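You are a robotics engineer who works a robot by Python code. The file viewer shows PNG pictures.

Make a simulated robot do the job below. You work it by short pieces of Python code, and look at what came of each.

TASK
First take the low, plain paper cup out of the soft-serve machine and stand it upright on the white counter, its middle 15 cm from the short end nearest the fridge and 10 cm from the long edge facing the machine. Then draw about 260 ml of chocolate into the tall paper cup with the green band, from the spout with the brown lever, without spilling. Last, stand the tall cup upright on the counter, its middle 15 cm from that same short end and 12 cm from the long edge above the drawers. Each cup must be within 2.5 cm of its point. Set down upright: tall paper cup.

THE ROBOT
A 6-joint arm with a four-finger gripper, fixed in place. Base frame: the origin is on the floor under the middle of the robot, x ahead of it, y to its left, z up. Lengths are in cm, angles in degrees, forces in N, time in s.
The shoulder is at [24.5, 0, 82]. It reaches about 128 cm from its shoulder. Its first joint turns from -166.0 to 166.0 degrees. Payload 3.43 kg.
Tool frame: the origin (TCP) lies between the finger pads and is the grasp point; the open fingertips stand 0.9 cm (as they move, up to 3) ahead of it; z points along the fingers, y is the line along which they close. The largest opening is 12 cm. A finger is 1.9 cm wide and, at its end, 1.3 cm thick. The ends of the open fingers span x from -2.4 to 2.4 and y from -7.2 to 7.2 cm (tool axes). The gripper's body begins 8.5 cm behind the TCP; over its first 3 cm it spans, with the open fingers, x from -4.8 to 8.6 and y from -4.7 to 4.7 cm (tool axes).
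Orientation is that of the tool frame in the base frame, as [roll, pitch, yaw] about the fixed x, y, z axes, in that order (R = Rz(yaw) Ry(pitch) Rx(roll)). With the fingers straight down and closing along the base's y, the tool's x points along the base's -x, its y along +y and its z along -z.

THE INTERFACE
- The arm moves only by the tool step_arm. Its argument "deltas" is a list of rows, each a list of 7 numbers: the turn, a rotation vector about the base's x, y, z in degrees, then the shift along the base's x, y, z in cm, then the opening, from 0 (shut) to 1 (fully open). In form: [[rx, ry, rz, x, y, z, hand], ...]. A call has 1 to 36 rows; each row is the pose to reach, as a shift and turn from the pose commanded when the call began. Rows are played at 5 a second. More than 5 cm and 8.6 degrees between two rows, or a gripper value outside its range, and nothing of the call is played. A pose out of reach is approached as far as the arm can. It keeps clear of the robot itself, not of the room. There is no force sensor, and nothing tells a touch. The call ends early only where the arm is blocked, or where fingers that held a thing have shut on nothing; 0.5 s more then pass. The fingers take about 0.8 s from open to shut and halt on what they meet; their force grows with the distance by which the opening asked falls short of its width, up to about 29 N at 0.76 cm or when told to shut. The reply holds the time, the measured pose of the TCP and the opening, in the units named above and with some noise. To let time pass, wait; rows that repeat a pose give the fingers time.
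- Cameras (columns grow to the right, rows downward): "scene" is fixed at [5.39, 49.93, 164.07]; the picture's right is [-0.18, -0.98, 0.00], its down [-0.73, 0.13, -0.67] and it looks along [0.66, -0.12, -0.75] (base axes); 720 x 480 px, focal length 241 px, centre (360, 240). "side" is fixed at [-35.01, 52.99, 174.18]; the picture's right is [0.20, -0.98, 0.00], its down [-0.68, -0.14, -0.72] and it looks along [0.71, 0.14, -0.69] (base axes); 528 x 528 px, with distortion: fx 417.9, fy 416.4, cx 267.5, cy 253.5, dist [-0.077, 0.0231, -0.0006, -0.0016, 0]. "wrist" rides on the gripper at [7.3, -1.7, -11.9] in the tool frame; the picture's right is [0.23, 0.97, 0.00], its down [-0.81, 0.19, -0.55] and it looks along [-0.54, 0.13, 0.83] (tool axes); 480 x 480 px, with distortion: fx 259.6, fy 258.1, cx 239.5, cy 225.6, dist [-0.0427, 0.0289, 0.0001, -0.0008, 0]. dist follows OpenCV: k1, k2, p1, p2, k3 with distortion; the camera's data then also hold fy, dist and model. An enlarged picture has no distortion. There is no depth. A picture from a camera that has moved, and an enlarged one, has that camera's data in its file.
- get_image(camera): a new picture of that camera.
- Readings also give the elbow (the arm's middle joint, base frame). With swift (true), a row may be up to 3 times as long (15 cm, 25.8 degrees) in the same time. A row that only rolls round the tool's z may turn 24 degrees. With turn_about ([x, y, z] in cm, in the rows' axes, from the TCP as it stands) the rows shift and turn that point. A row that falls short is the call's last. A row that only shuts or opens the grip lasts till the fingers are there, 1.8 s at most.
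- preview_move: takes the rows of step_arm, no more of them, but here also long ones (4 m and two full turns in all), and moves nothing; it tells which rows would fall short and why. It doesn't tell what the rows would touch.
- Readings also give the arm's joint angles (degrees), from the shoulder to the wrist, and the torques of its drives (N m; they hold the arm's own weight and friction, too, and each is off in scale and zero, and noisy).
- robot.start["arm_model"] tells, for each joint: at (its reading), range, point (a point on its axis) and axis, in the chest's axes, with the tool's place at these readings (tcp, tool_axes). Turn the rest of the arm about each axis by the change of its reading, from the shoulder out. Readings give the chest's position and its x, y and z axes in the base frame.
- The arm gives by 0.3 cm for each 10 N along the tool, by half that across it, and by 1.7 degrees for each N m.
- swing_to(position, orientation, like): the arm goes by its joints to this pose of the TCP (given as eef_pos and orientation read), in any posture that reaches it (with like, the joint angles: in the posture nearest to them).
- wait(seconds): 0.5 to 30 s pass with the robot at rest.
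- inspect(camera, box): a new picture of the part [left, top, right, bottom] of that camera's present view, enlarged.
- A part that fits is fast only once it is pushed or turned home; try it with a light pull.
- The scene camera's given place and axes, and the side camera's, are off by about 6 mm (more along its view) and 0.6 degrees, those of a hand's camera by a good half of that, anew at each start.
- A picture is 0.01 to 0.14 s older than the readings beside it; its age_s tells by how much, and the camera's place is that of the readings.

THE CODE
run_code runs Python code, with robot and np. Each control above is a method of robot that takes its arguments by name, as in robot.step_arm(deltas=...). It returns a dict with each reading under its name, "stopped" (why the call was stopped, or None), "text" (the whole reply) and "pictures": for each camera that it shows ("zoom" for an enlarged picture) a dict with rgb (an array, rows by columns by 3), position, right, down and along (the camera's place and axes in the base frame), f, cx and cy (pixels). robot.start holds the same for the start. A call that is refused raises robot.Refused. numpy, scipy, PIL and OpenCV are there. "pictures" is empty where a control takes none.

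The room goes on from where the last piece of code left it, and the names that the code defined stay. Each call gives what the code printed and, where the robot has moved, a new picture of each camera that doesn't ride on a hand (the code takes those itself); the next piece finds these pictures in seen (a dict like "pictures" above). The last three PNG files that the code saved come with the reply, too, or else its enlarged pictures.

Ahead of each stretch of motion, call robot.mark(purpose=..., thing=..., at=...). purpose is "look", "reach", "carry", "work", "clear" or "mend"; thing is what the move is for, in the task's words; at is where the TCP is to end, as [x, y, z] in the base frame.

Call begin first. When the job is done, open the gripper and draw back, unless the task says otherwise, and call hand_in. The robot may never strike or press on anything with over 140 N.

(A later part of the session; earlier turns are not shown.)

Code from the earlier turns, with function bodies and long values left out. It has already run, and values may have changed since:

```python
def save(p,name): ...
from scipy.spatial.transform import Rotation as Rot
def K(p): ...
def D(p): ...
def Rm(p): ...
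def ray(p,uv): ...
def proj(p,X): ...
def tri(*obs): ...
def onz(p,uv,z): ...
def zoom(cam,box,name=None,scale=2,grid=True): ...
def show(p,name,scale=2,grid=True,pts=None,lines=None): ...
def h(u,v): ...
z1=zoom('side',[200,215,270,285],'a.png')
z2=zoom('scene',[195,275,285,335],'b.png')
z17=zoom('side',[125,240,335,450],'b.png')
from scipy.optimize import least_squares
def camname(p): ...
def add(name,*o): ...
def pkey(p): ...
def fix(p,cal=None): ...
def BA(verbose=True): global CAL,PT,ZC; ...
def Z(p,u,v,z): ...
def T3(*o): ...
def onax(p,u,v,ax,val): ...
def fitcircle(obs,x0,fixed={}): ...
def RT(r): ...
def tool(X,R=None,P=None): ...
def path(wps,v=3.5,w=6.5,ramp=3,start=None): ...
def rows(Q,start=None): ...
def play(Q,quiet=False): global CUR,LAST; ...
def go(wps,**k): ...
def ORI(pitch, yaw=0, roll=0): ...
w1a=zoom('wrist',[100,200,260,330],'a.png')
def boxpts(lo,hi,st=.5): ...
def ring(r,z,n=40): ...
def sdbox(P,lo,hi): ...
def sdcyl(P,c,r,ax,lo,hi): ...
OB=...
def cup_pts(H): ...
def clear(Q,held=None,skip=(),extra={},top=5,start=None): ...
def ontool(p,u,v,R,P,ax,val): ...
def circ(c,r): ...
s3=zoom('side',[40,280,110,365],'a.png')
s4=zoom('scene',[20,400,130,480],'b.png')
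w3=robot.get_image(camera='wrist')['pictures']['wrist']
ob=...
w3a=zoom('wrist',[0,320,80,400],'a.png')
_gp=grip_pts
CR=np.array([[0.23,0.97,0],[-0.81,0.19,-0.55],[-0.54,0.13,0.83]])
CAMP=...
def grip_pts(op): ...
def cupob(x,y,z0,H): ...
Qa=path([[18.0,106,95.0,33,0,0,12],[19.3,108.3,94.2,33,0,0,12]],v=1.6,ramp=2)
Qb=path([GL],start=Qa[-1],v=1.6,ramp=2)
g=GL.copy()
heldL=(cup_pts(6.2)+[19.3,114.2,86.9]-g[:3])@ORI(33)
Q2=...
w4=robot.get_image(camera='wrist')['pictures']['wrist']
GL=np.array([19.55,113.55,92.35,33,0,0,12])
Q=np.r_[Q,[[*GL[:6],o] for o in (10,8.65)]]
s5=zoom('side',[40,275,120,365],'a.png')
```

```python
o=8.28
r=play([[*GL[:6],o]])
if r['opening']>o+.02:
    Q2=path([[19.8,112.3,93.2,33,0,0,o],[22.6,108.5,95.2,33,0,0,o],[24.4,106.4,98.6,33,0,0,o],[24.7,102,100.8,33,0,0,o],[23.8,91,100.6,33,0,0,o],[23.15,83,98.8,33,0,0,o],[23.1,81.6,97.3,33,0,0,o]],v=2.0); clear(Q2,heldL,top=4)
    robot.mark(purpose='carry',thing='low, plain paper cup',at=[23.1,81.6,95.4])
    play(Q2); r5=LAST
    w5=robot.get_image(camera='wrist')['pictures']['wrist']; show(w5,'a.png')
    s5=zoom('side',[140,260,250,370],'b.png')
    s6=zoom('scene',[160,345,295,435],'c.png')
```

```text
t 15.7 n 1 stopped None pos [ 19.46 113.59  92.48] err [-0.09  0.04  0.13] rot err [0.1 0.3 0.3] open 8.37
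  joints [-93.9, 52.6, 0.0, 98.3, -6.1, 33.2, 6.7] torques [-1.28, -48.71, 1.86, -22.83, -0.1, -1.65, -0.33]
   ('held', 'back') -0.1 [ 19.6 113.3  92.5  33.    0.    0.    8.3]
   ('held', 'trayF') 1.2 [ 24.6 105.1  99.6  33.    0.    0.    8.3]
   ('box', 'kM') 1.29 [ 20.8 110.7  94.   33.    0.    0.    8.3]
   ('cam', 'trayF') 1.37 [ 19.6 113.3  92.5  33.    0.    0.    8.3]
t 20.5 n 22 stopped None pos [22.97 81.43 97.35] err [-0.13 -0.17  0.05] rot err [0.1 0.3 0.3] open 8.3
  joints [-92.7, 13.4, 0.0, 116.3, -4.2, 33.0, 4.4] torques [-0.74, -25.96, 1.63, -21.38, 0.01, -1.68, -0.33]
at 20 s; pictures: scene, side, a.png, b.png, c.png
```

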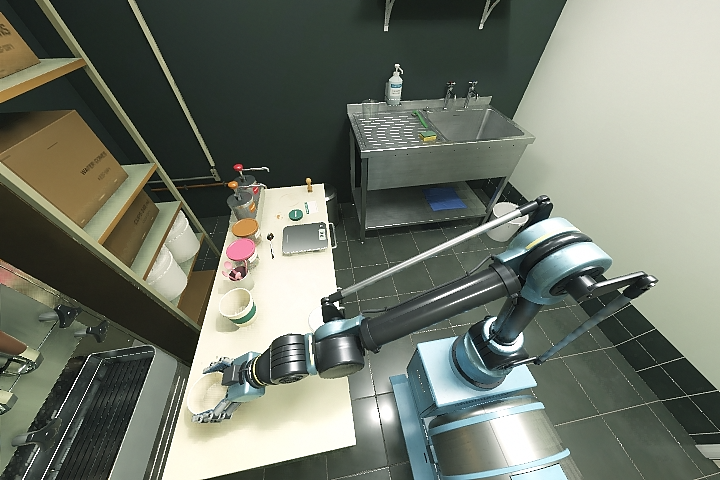

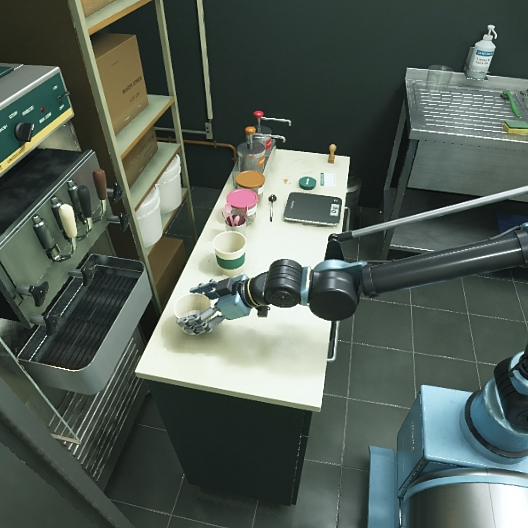

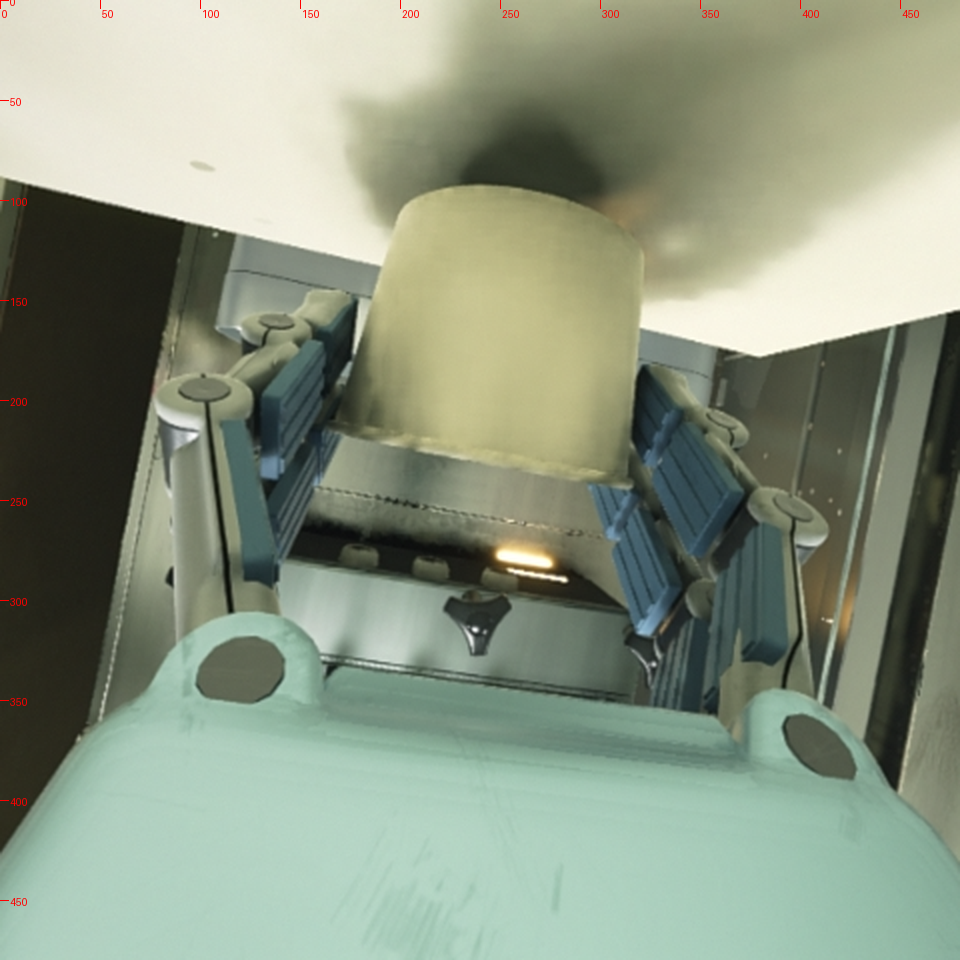

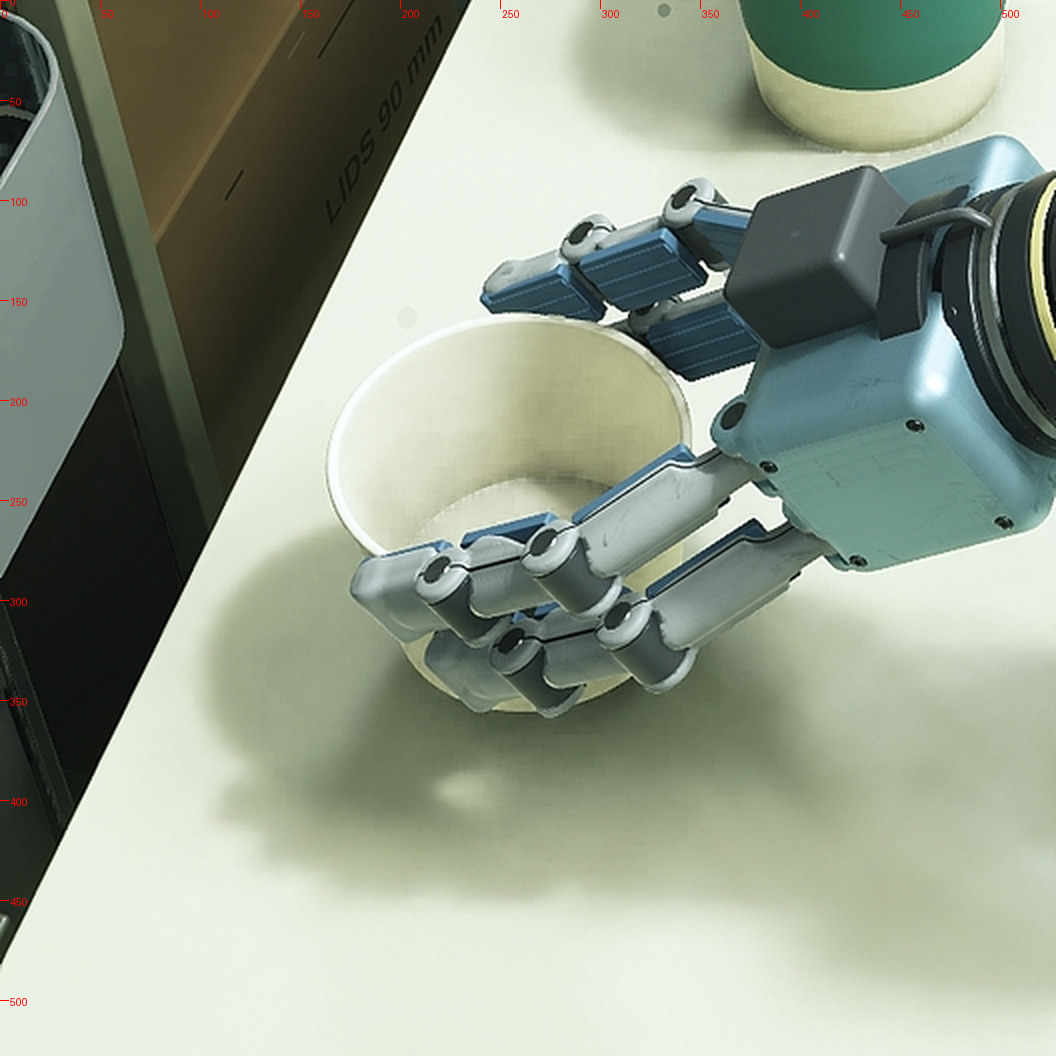

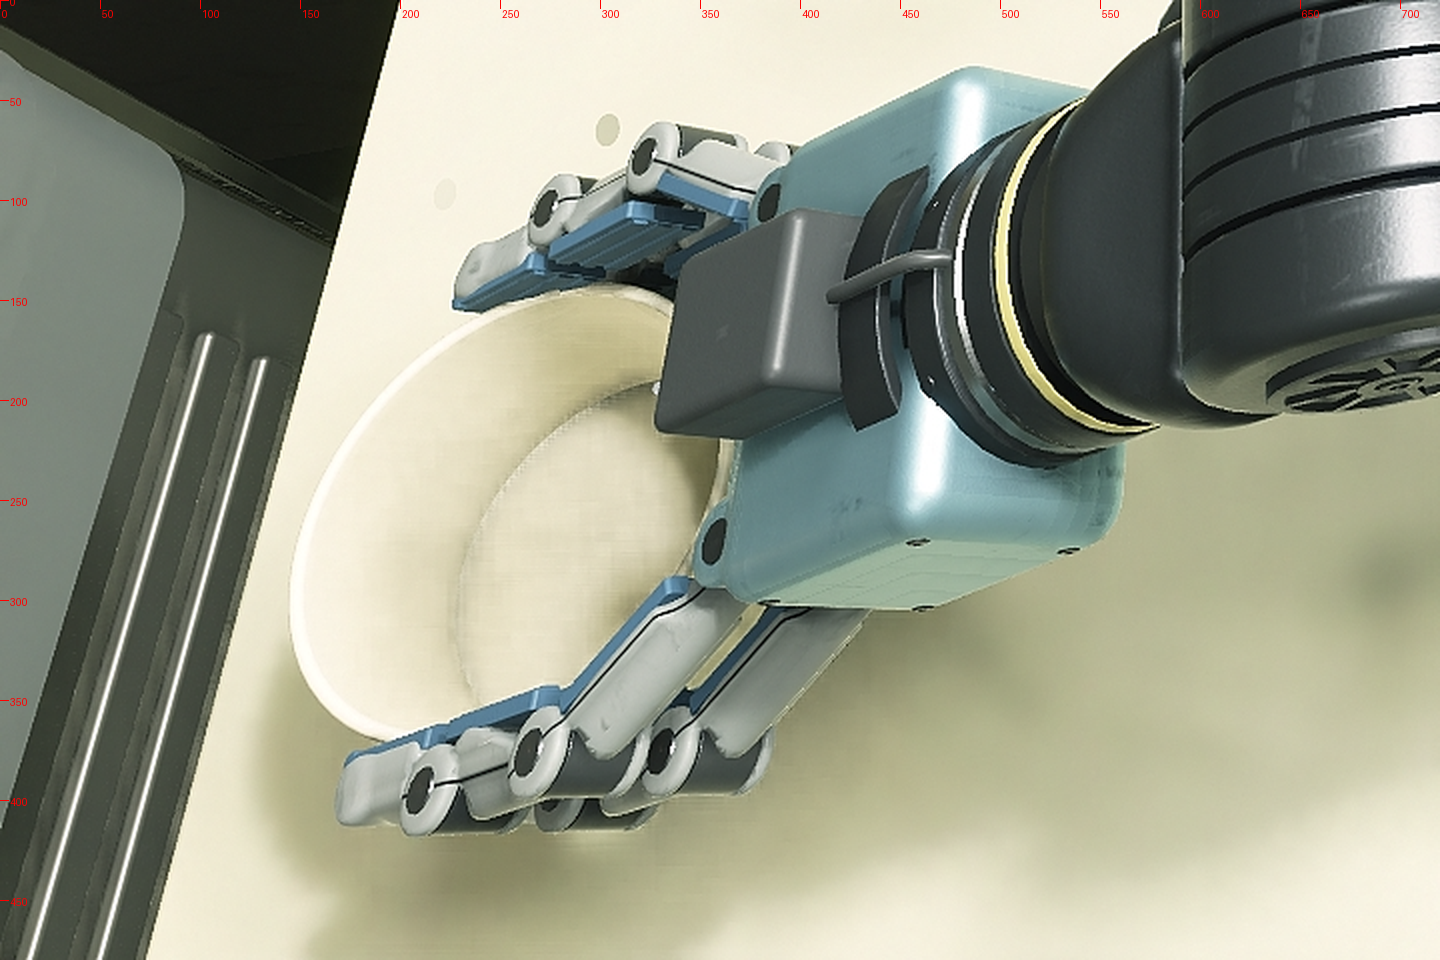

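```python
def fitcup(rim,base,x0,H,rb=3.68,rr=4.38):
    def RS(obs):
        r=[ray(fix(p),h(u,v)) for p,L in obs for u,v in L]; return np.array([q[0] for q in r]),np.array([q[1] for q in r])
    A=[(RS(o),d,r) for o,d,r in ((rim,H,rr),(base,0,rb)) if o]
    ang=np.linspace(0,2*np.pi,720)
    def res(x):
        R=Rot.from_rotvec(np.radians([x[3],x[4],0])).as_matrix(); out=[]
        for (O,Dd),d,r in A:
            C=np.c_[r*np.cos(ang),r*np.sin(ang),np.full(720,d)]@R.T+x[:3]
            out+=list(np.linalg.norm(np.cross(C[None]-O[:,None],Dd[:,None]),axis=2).min(1))
        return out
    s=least_squares(res,x0,diff_step=1e-4); return s.x.round(2),np.sqrt(np.mean(s.fun**2)).round(3)
print(fitcup([(s5,[(332,465),(350,400),(410,348),(480,322),(560,320),(630,342),(680,395),(355,530)]),(s6,[(296,620),(320,495),(400,367),(500,305),(600,287),(660,303),(320,700),(370,735),(720,480)]),(w5,[(380,437),(470,452),(560,470)])],
  [(w5,[(410,203),(450,187),(500,185),(560,198),(610,220),(640,248)]),(s5,[(420,680),(520,713),(600,698)])],[22.8,82.2,91.8,1,1],6.02))
w5a=zoom('wrist',[150,240,290,345],'a.png')
w5b=zoom('wrist',[320,130,480,400],'b.png')
w5c=zoom('wrist',[60,50,200,170],'c.png')
```

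```text
(array([22.7 , 82.41, 91.77, -0.65,  1.27]), np.float64(0.079))
at 20 s; pictures: a.png, b.png, c.png
```

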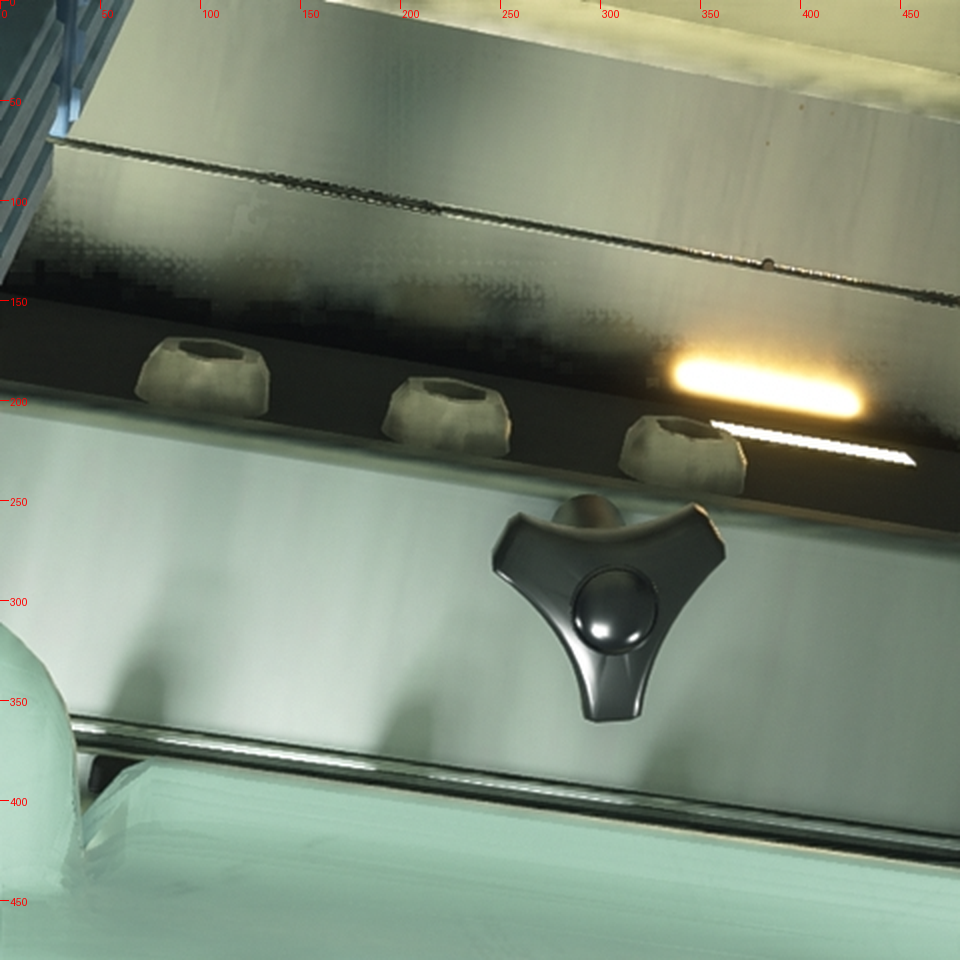

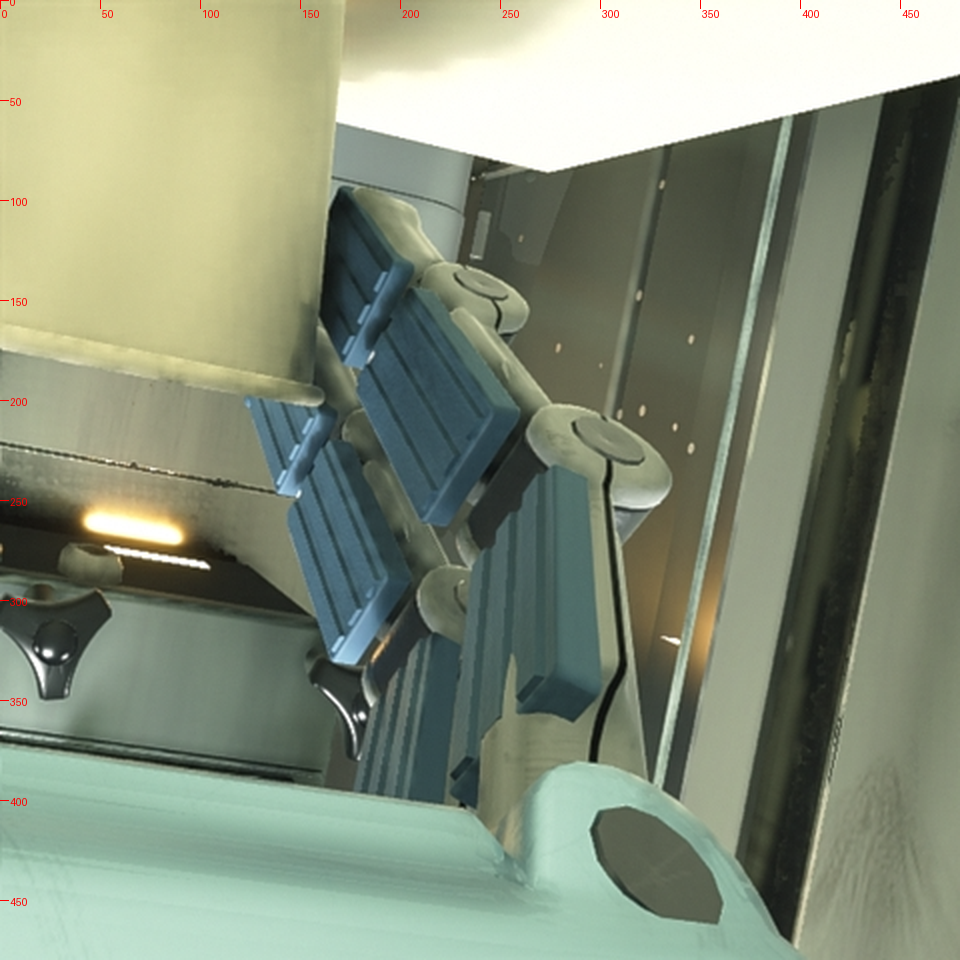

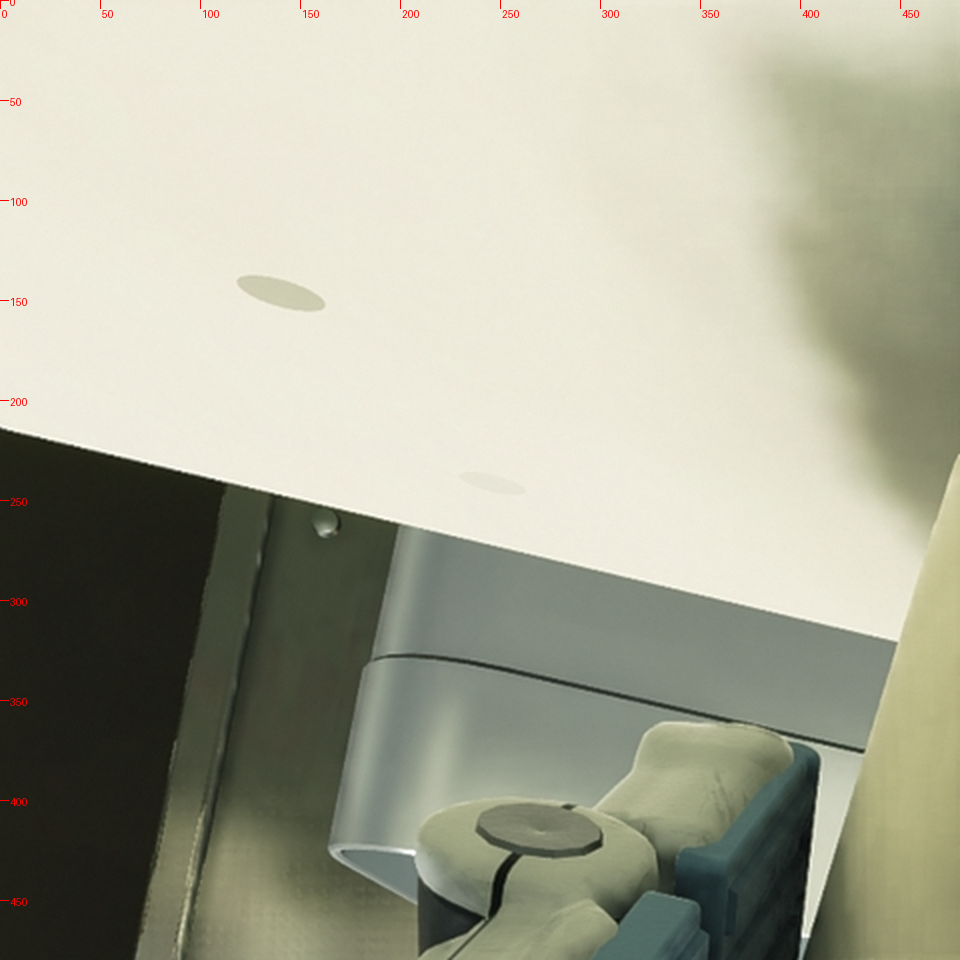

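```python
add('sp2',(w5a,211,350),(w3a,262,427)); add('sp1',(w5a,455,389),(w1a,376,369)); add('sp0',(w5a,692,429),(w1a,674,421))
add('knobM',(w5a,615,611)); add('C_spot1',(w5c,281,293)); add('C_spot2',(w5c,492,483)); add('C_nearL',(w5b,549,173)); add('rivet',(w5a,768,264),(w1a,822,257))
BA()
cp=fitcup([(s5,[(332,465),(350,400),(410,348),(480,322),(560,320),(630,342),(680,395),(355,530)]),(s6,[(296,620),(320,495),(400,367),(500,305),(600,287),(660,303),(320,700),(370,735),(720,480)]),(w5,[(380,437),(470,452),(560,470)])],
  [(w5,[(410,203),(450,187),(500,185),(560,198),(610,220),(640,248)]),(s5,[(420,680),(520,713),(600,698)])],[22.8,82.2,91.8,1,1],6.02); print(cp)
TALLOBS=[(z1,[(201,425),(228,345),(300,285),(380,258),(460,250),(560,265),(650,320),(691,405),(660,485),(580,547),(500,571),(430,577),(320,560),(240,510)]),
 (z2,[(387,510),(410,410),(480,318),(560,260),(640,228),(725,217),(820,240),(880,300),(895,370),(870,465),(800,553),(700,622),(570,657),(470,637),(410,585)])]
tr=fitcircle(TALLOBS,[48,80,99,4.5]); print(tr)
print('edges',[Z(z17,u,v,ZC) for u,v in [(58,655),(200,355),(981,833),(1055,180)]])
show(fix(zoom('scene',[195,235,315,335])),'a.png',lines=[circ(tr[0][:3],tr[0][3])])
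print('holder',fitcircle([(z1,[(380,90),(410,145),(470,174),(540,180),(620,158),(680,105)]),(z2,[(545,45),(580,88),(640,102),(720,88),(790,50)])],[55,80,97,3]))
print('spoon',T3((z1,552,72),(z2,688,10)))
```

```text
rms 0.5877328102372334 zc,tiles [ 89.99 151.17  35.69  30.32   0.04] [0.16 0.36 0.37 0.05 0.11]
scene [-0.21 -0.03  0.48 -0.04  0.07  0.3 ]
side [-0.34  0.04  0.15 -0.03  0.01  0.36]
wrist [ 0.01  0.05  0.1   0.03 -0.08  0.02]
C_farR [112.8   50.11  89.99] [0.23 0.24 0.17]
C_card1 [98.89 60.3  89.99] [0.19 0.22 0.17]
C_card2 [90.45 59.4  89.99] [0.17 0.2  0.17]
C_stain [89.84 70.25 89.99] [0.18 0.2  0.17]
T [79.74 53.24 92.06] [0.23 0.19 0.22]
zero [73.92 53.44 91.81] [0.21 0.18 0.21]
C_nearR [ 7.83 50.06 89.97] [0.12 0.12 0.17]
C_spot1 [33.42 86.16 90.  ] [0.13 0.14 0.17]
C_spot2 [32.48 90.03 90.  ] [0.13 0.14 0.17]
C_spot3 [45.7  86.6  89.99] [0.13 0.15 0.17]
C_nearL [ 7.85 92.48 89.98] [0.14 0.13 0.16]
knobRU [ 36.02 102.07 118.24] [0.16 0.16 0.19]
knobRL [ 36.05 102.5  109.97] [0.16 0.17 0.19]
knobM [ 17.7  102.42 109.38] [0.13 0.13 0.16]
trayBR [ 38.77 118.95  93.  ] [0.17 0.2  0.18]
knobLL [  4.05 102.38 110.07] [0.13 0.12 0.17]
trayBL [  3.51 118.73  93.01] [0.15 0.17 0.17]
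screwT [ 37.62 118.94  87.75] [0.18 0.24 0.21]
sp2 [ 27.26 111.28 107.44] [0.17 0.15 0.19]
sp1 [ 21.08 111.96 107.67] [0.16 0.35 0.18]
sp0 [ 14.92 111.78 107.6 ] [0.15 0.47 0.19]
rivet [ 11.52 120.93 104.23] [0.19 0.74 0.18]
out knobM 2 [ 3.  -0.3]
(array([22.61, 82.63, 91.73, -0.34,  1.1 ]), np.float64(0.063))
(array([44.88, 79.63, 99.28,  4.37]), np.float64(0.029))
edges [array([ 7.75, 92.39, 89.99]), array([25.46, 92.63, 89.99]), array([ 7.74, 50.07, 89.99]), array([46.95, 50.12, 89.99])]
holder (array([56.15, 81.06, 97.62,  2.95]), np.float64(0.024))
spoon (array([ 53.43,  79.84, 100.22]), [0.01, 0.01])
at 20 s; pictures: a.png
```

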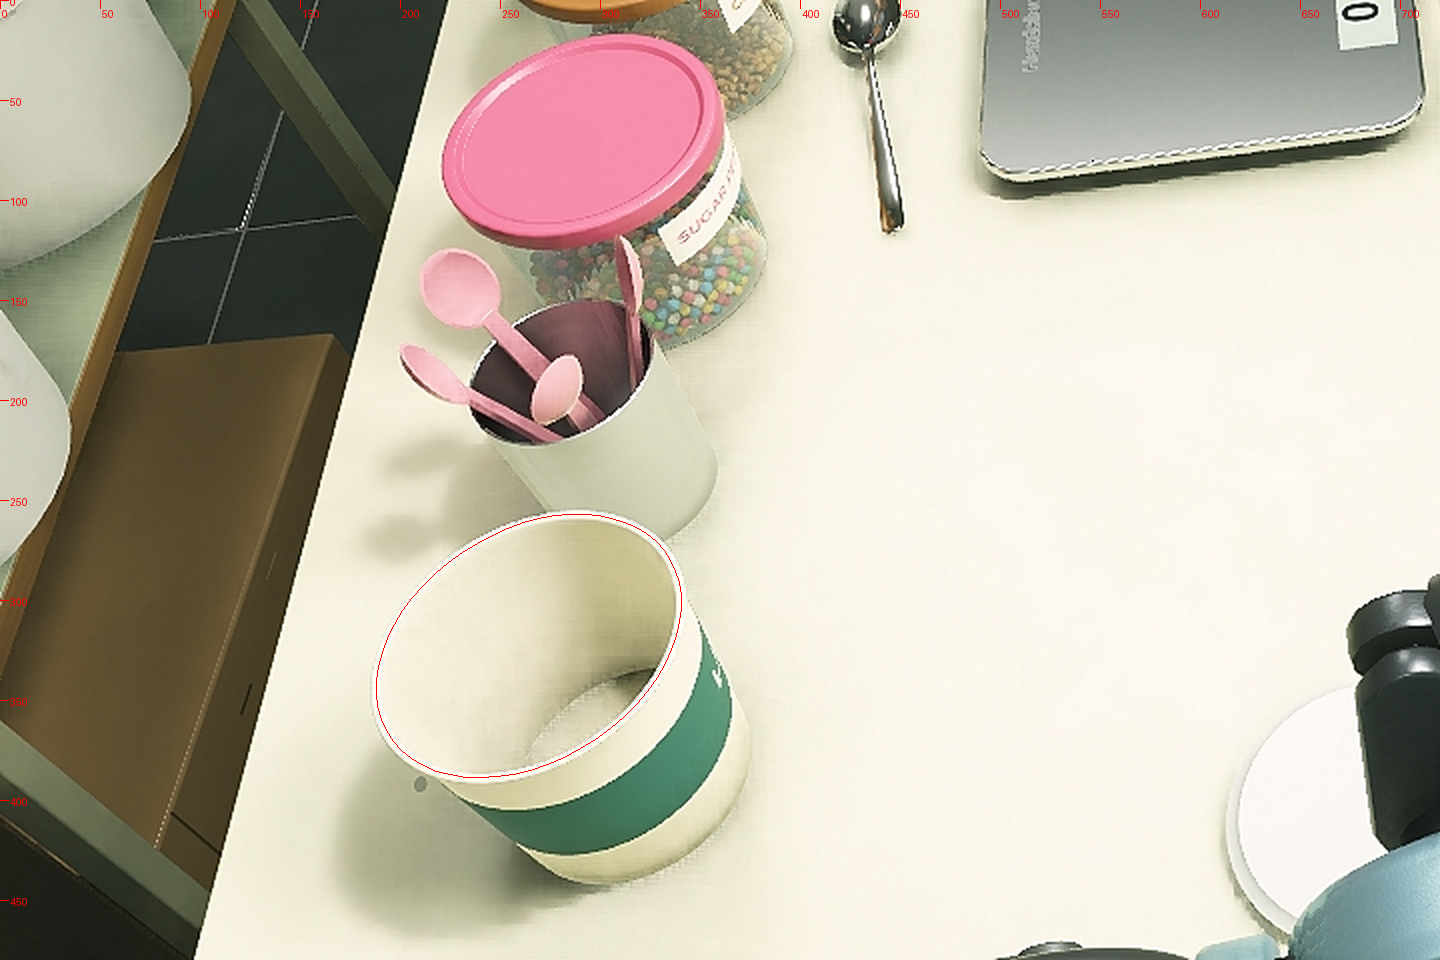

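```python
PL=np.array([23.25,81.55,95.5,33,0,0,8.28])
OB['holder']=lambda P:np.minimum(sdcyl(P,[56.15,81.06],3.05,2,90,98),sdcyl(P,[56.3,81.3],4.4,2,98,103))
OB['lid']=lambda P:sdcyl(P,[39.2,55.6],4.9,2,90,91.5)
yw=-20; fw=np.array([-np.sin(np.radians(yw)),np.cos(np.radians(yw)),0])
GT=np.r_[np.array([45.15,79.7,95.7])-0.8*fw,33,yw,0,11.3]
PRE=GT.copy(); PRE[:3]+=-7*fw+[0,0,1.5]
st=PL.copy(); st[6]=11.3
Qr=path([[23.4,77.5,98,33,0,0,11.3],[27,72.3,99.7,33,-5,0,11.3],[37,70.3,98.8,33,-16,0,11.3],PRE],start=st,v=2.8)
EX={'low':cupob(22.9,82.55,90,6.2),'tall':cupob(45,79.63,90,9.5)}
clear(np.r_[Qr,path([GT],start=PRE)],extra=EX,top=6)
robot.mark(purpose='carry',thing='low, plain paper cup',at=list(PL[:3]))
go([PL],v=.8,ramp=1.5)
robot.mark(purpose='clear',thing='low, plain paper cup',at=[27,72.3,99.7])
play([st])
robot.mark(purpose='reach',thing='tall paper cup',at=list(GT[:3]))
play(Qr); r6=LAST
w6=robot.get_image(camera='wrist')['pictures']['wrist']; show(fix(w6),'a.png',lines=[circ(tr[0][:3],tr[0][3]),circ([44.88,79.63,90],3.68)])
s7=zoom('scene',[150,265,375,430]); show(fix(s7),'b.png',lines=[circ(tr[0][:3],tr[0][3]),circ([22.8,82.55,96.02],4.38)])
```

```text
('fingers', 'low') 0.77 [23.3 80.9 96.  33.   0.   0.  11.3]
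   ('fingers', 'holder') 0.89 [ 44.9  78.9  95.7  33.  -20.    0.   11.3]
   ('fingers', 'tall') 1.01 [ 44.3  77.4  96.   33.  -20.    0.   11.3]
   ('fingers', 'counter') 2.9 [ 44.9  78.9  95.7  33.  -20.    0.   11.3]
   ('body', 'tall') 3.02 [ 44.9  78.9  95.7  33.  -20.    0.   11.3]
   ('cam', 'lid') 3.31 [ 44.3  77.4  96.   33.  -20.    0.   11.3]
t 21.5 n 4 stopped None pos [23.1  81.53 95.61] err [-0.15 -0.02  0.11] rot err [0.1 0.3 0.3] open 8.3
  joints [-92.5, 14.4, 0.0, 118.6, -3.9, 33.0, 4.1] torques [-0.33, -26.9, 1.76, -20.94, -0.01, -1.5, -0.33]
t 22.3 n 1 stopped None pos [23.16 81.57 95.42] err [-0.09  0.02 -0.08] rot err [0.1 0.3 0.3] open 11.31
  joints [-92.4, 14.4, 0.0, 118.7, -3.7, 32.9, 3.9] torques [-0.74, -26.51, 1.59, -20.87, -0.14, -1.67, -0.32]
t 25.6 n 14 stopped None pos [42.52 72.35 97.23] err [ 0.04 -0.02  0.03] rot err [-0.   0.2  0.5] open 11.31
  joints [-79.6, 5.6, 0.0, 117.8, -14.2, 34.0, 16.5] torques [-0.47, -21.93, 1.75, -21.31, -0.34, -1.57, -0.31]
at 26 s; pictures: scene, side, a.png, b.png
```

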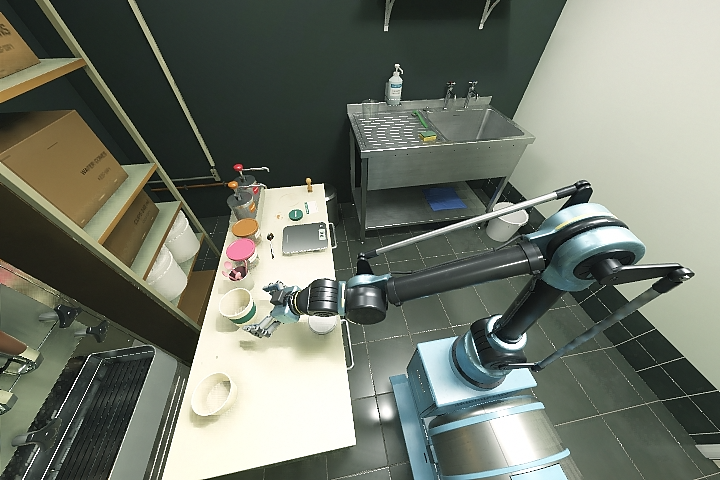

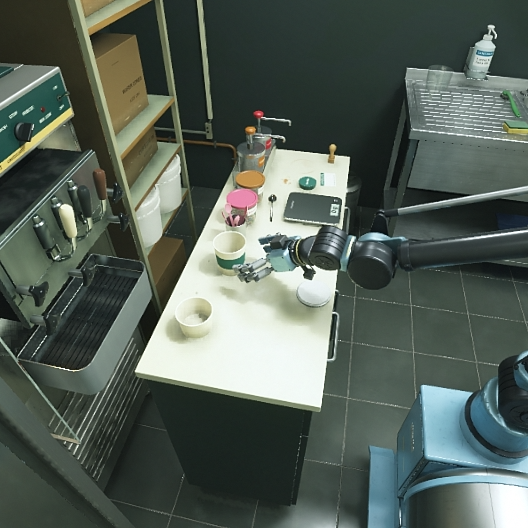

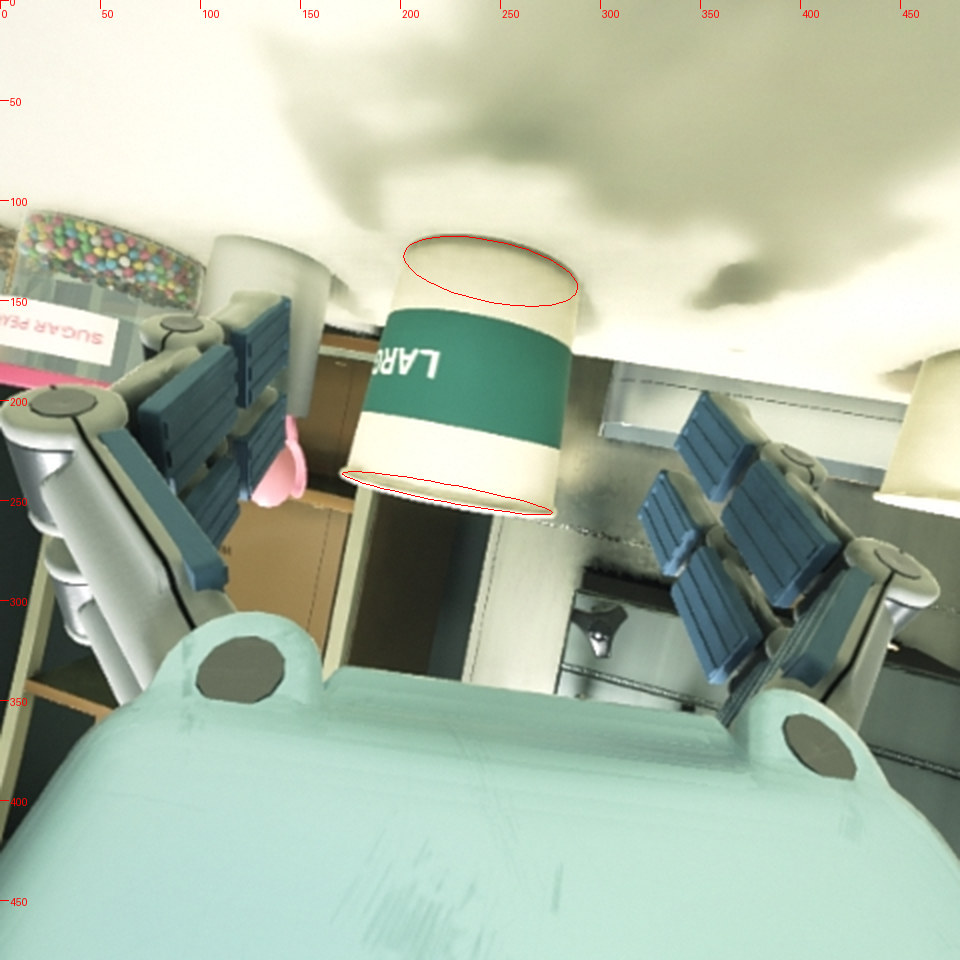

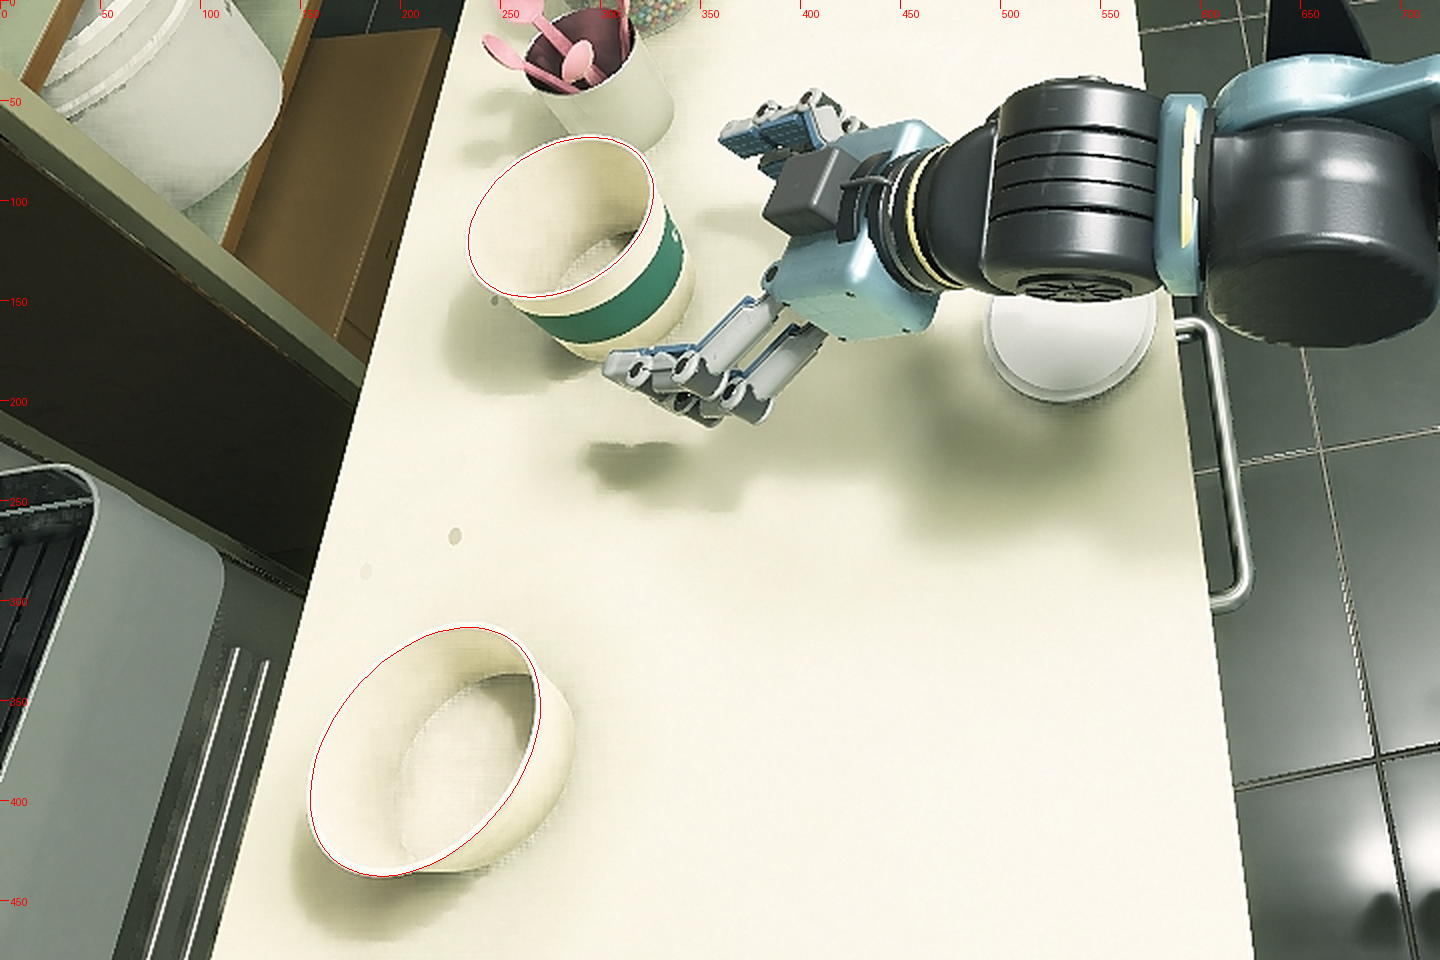

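```python
w6a=zoom('wrist',[150,105,310,270],'c.png')
GT[0]-=.15
robot.mark(purpose='reach',thing='tall paper cup',at=list(GT[:3]))
go([GT],v=1.8,ramp=2)
w7=robot.get_image(camera='wrist')['pictures']['wrist']; show(fix(w7),'a.png',lines=[circ(tr[0][:3],tr[0][3]),circ([44.88,79.63,90],3.68)])
def greenfrac(p,c):
    ang=np.radians(np.linspace(-150,-60,25)+(-15 if c[0]>40 else 10)); P=np.c_[c[0]+4*np.cos(ang),c[1]+4*np.sin(ang),np.full(25,c[2]+3.3)]
    uv=proj(fix(p),P).round().astype(int); px=p['rgb'][uv[:,1],uv[:,0]].astype(int); return np.mean(px[:,1]>px[:,0]+20)
gf=greenfrac(w7,[44.88,79.63,90]); print(gf)
if gf>.95:
    r7=play([[*GT[:6],o] for o in (9.4,8.05)])
    w7=robot.get_image(camera='wrist')['pictures']['wrist']; show(fix(w7),'b.png',lines=[circ(tr[0][:3],tr[0][3]),circ([44.88,79.63,90],3.68)])
```

```text
t 27.3 n 6 stopped None pos [44.5  78.99 95.51] err [-0.23  0.04 -0.19] rot err [-0.   0.2  0.5] open 11.31
  joints [-78.8, 13.9, 0.0, 118.3, -13.1, 33.8, 15.1] torques [-1.08, -26.33, 1.78, -21.14, -0.36, -1.56, -0.29]
0.96
t 28.5 n 2 stopped None pos [44.47 78.99 95.55] err [-0.26  0.04 -0.15] rot err [ 0.   0.1 -0.1] open 8.14
  joints [-79.0, 13.9, 0.0, 118.2, -14.3, 33.9, 16.3] torques [-0.6, -26.23, 1.78, -21.23, -0.26, -1.63, -0.35]
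at 29 s; pictures: scene, side, c.png, a.png, b.png
```

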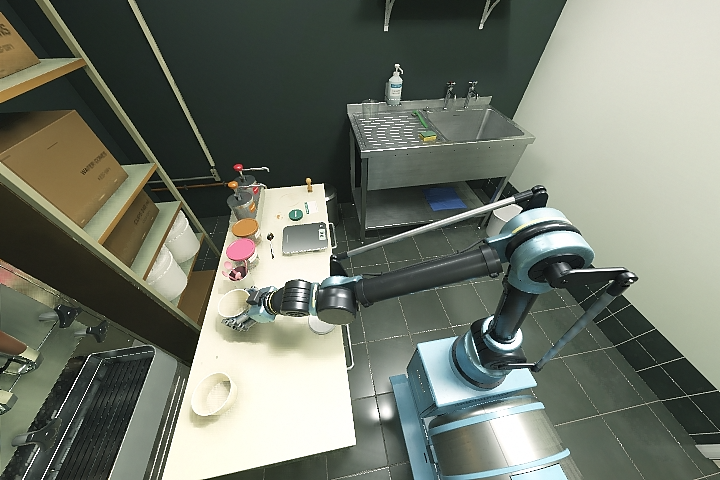

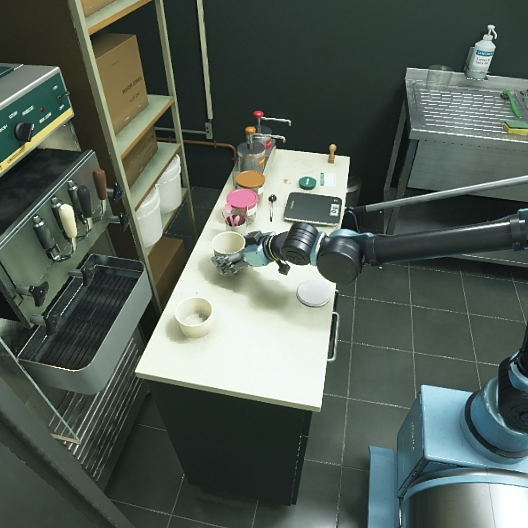

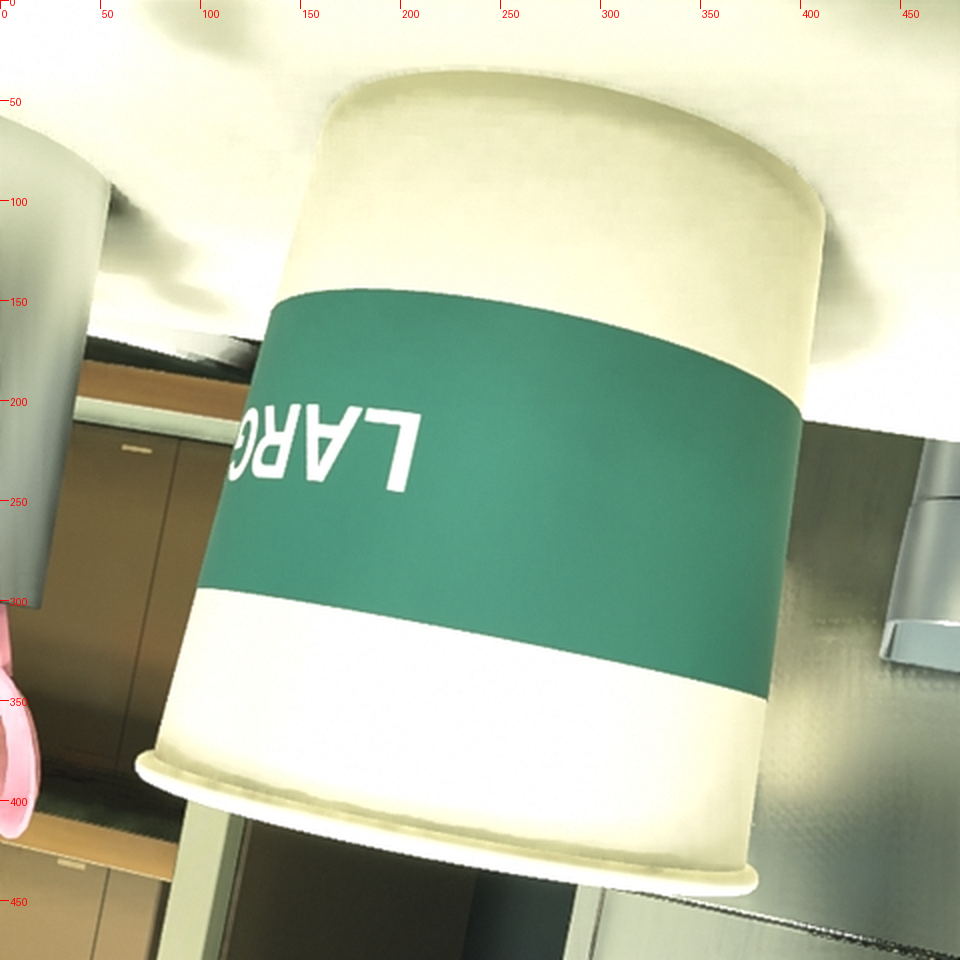

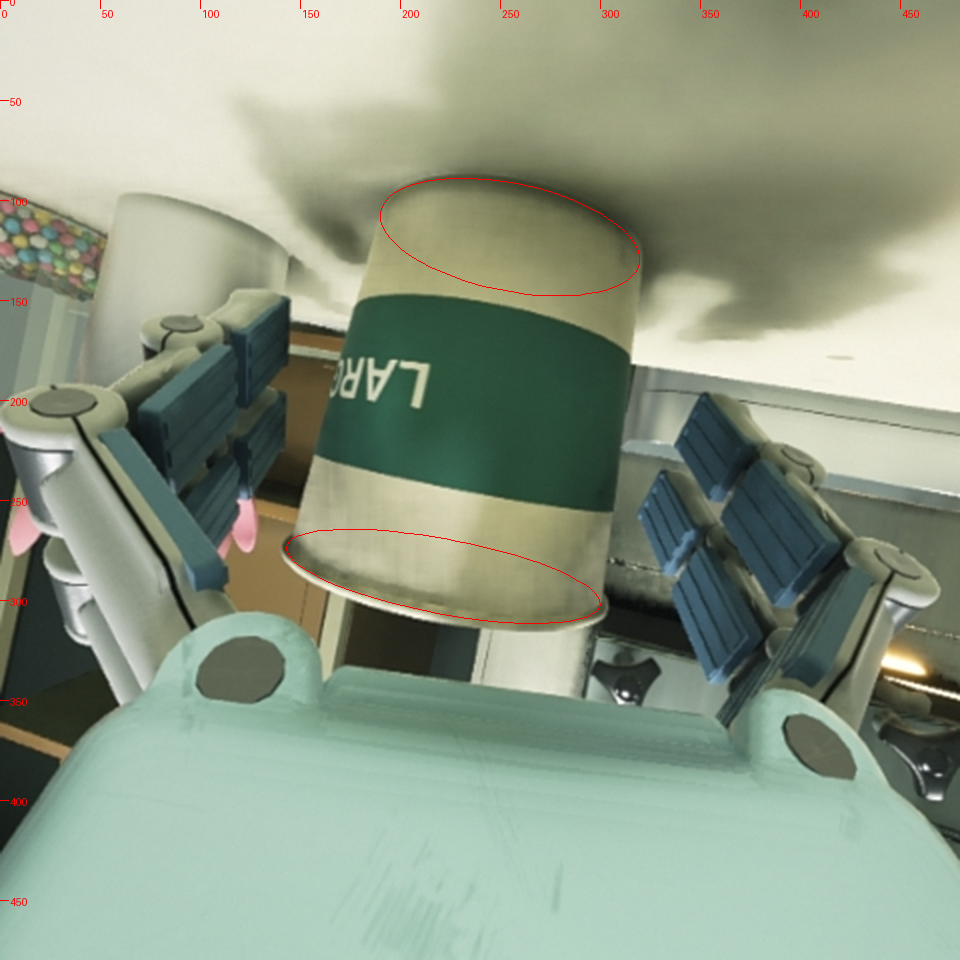

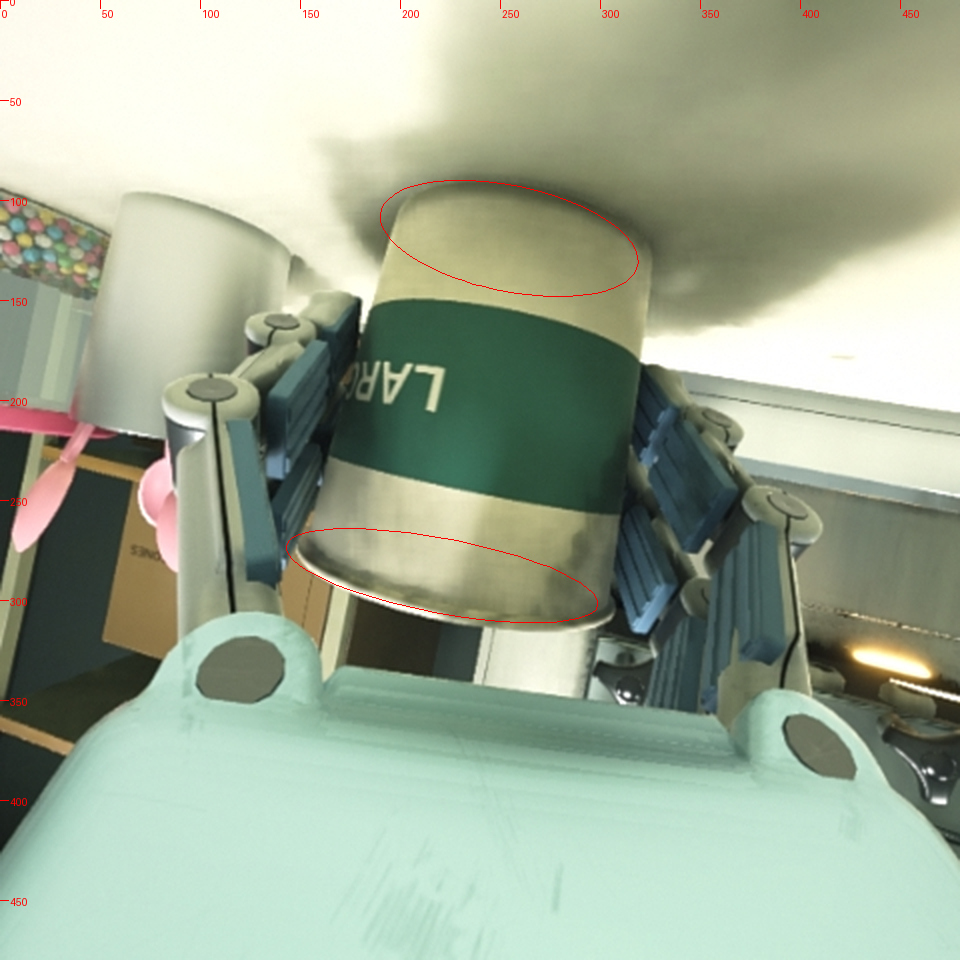

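```python
o=8.05
heldT=(cup_pts(9.45)+[0,.75,-5.6])@ORI(33)
Qc=path([[44.4,79.3,98,33,-19,0,o],[37.5,90,101,33,-10,0,o],[28.8,101,101.1,33,-2,0,o],[27.7,106.4,99.4,33,-1,0,o],[27.6,109.6,96,33,-1,0,o],[27.6,110.7,93.7,33,-1,0,o]],v=2.2)
clear(Qc[2:],heldT,extra={'low':EX['low']},top=8)
robot.mark(purpose='carry',thing='tall paper cup',at=[27.6,110.7,92.5])
play(Qc); r8=LAST
w8=robot.get_image(camera='wrist')['pictures']['wrist']; show(w8,'a.png')
s8=zoom('side',[65,235,145,320],'b.png')
s9=zoom('scene',[45,350,150,430],'c.png')
```

```text
('held', 'trayF') 1.39 [ 27.9 104.9 100.1  33.   -1.2   0.    8. ]
   ('fingers', 'holder') 1.54 [ 44.   79.8  98.6  33.  -18.2   0.    8. ]
   ('held', 'back') 2.43 [ 27.6 110.7  93.7  33.   -1.    0.    8. ]
   ('fingers', 'kRL') 2.46 [ 28.  104.2 100.4  33.   -1.2   0.    8. ]
   ('held', 'kRL') 2.75 [ 30.6  97.8 101.1  33.   -3.6   0.    8. ]
   ('cam', 'counter') 2.8 [ 27.6 110.7  93.7  33.   -1.    0.    8. ]
   ('body', 'trayF') 2.82 [ 27.6 110.7  93.7  33.   -1.    0.    8. ]
   ('fingers', 'kM') 2.86 [ 28.  104.2 100.4  33.   -1.2   0.    8. ]
t 33.5 n 23 stopped None pos [ 27.39 110.57  93.83] err [-0.21 -0.13  0.13] rot err [0.2 0.2 0.3] open 8.04
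  joints [-89.2, 47.7, 0.0, 100.8, -0.6, 32.8, 0.0] torques [-1.09, -46.74, 1.6, -22.74, -0.01, -1.66, -0.36]
at 34 s; pictures: scene, side, a.png, b.png, c.png
```

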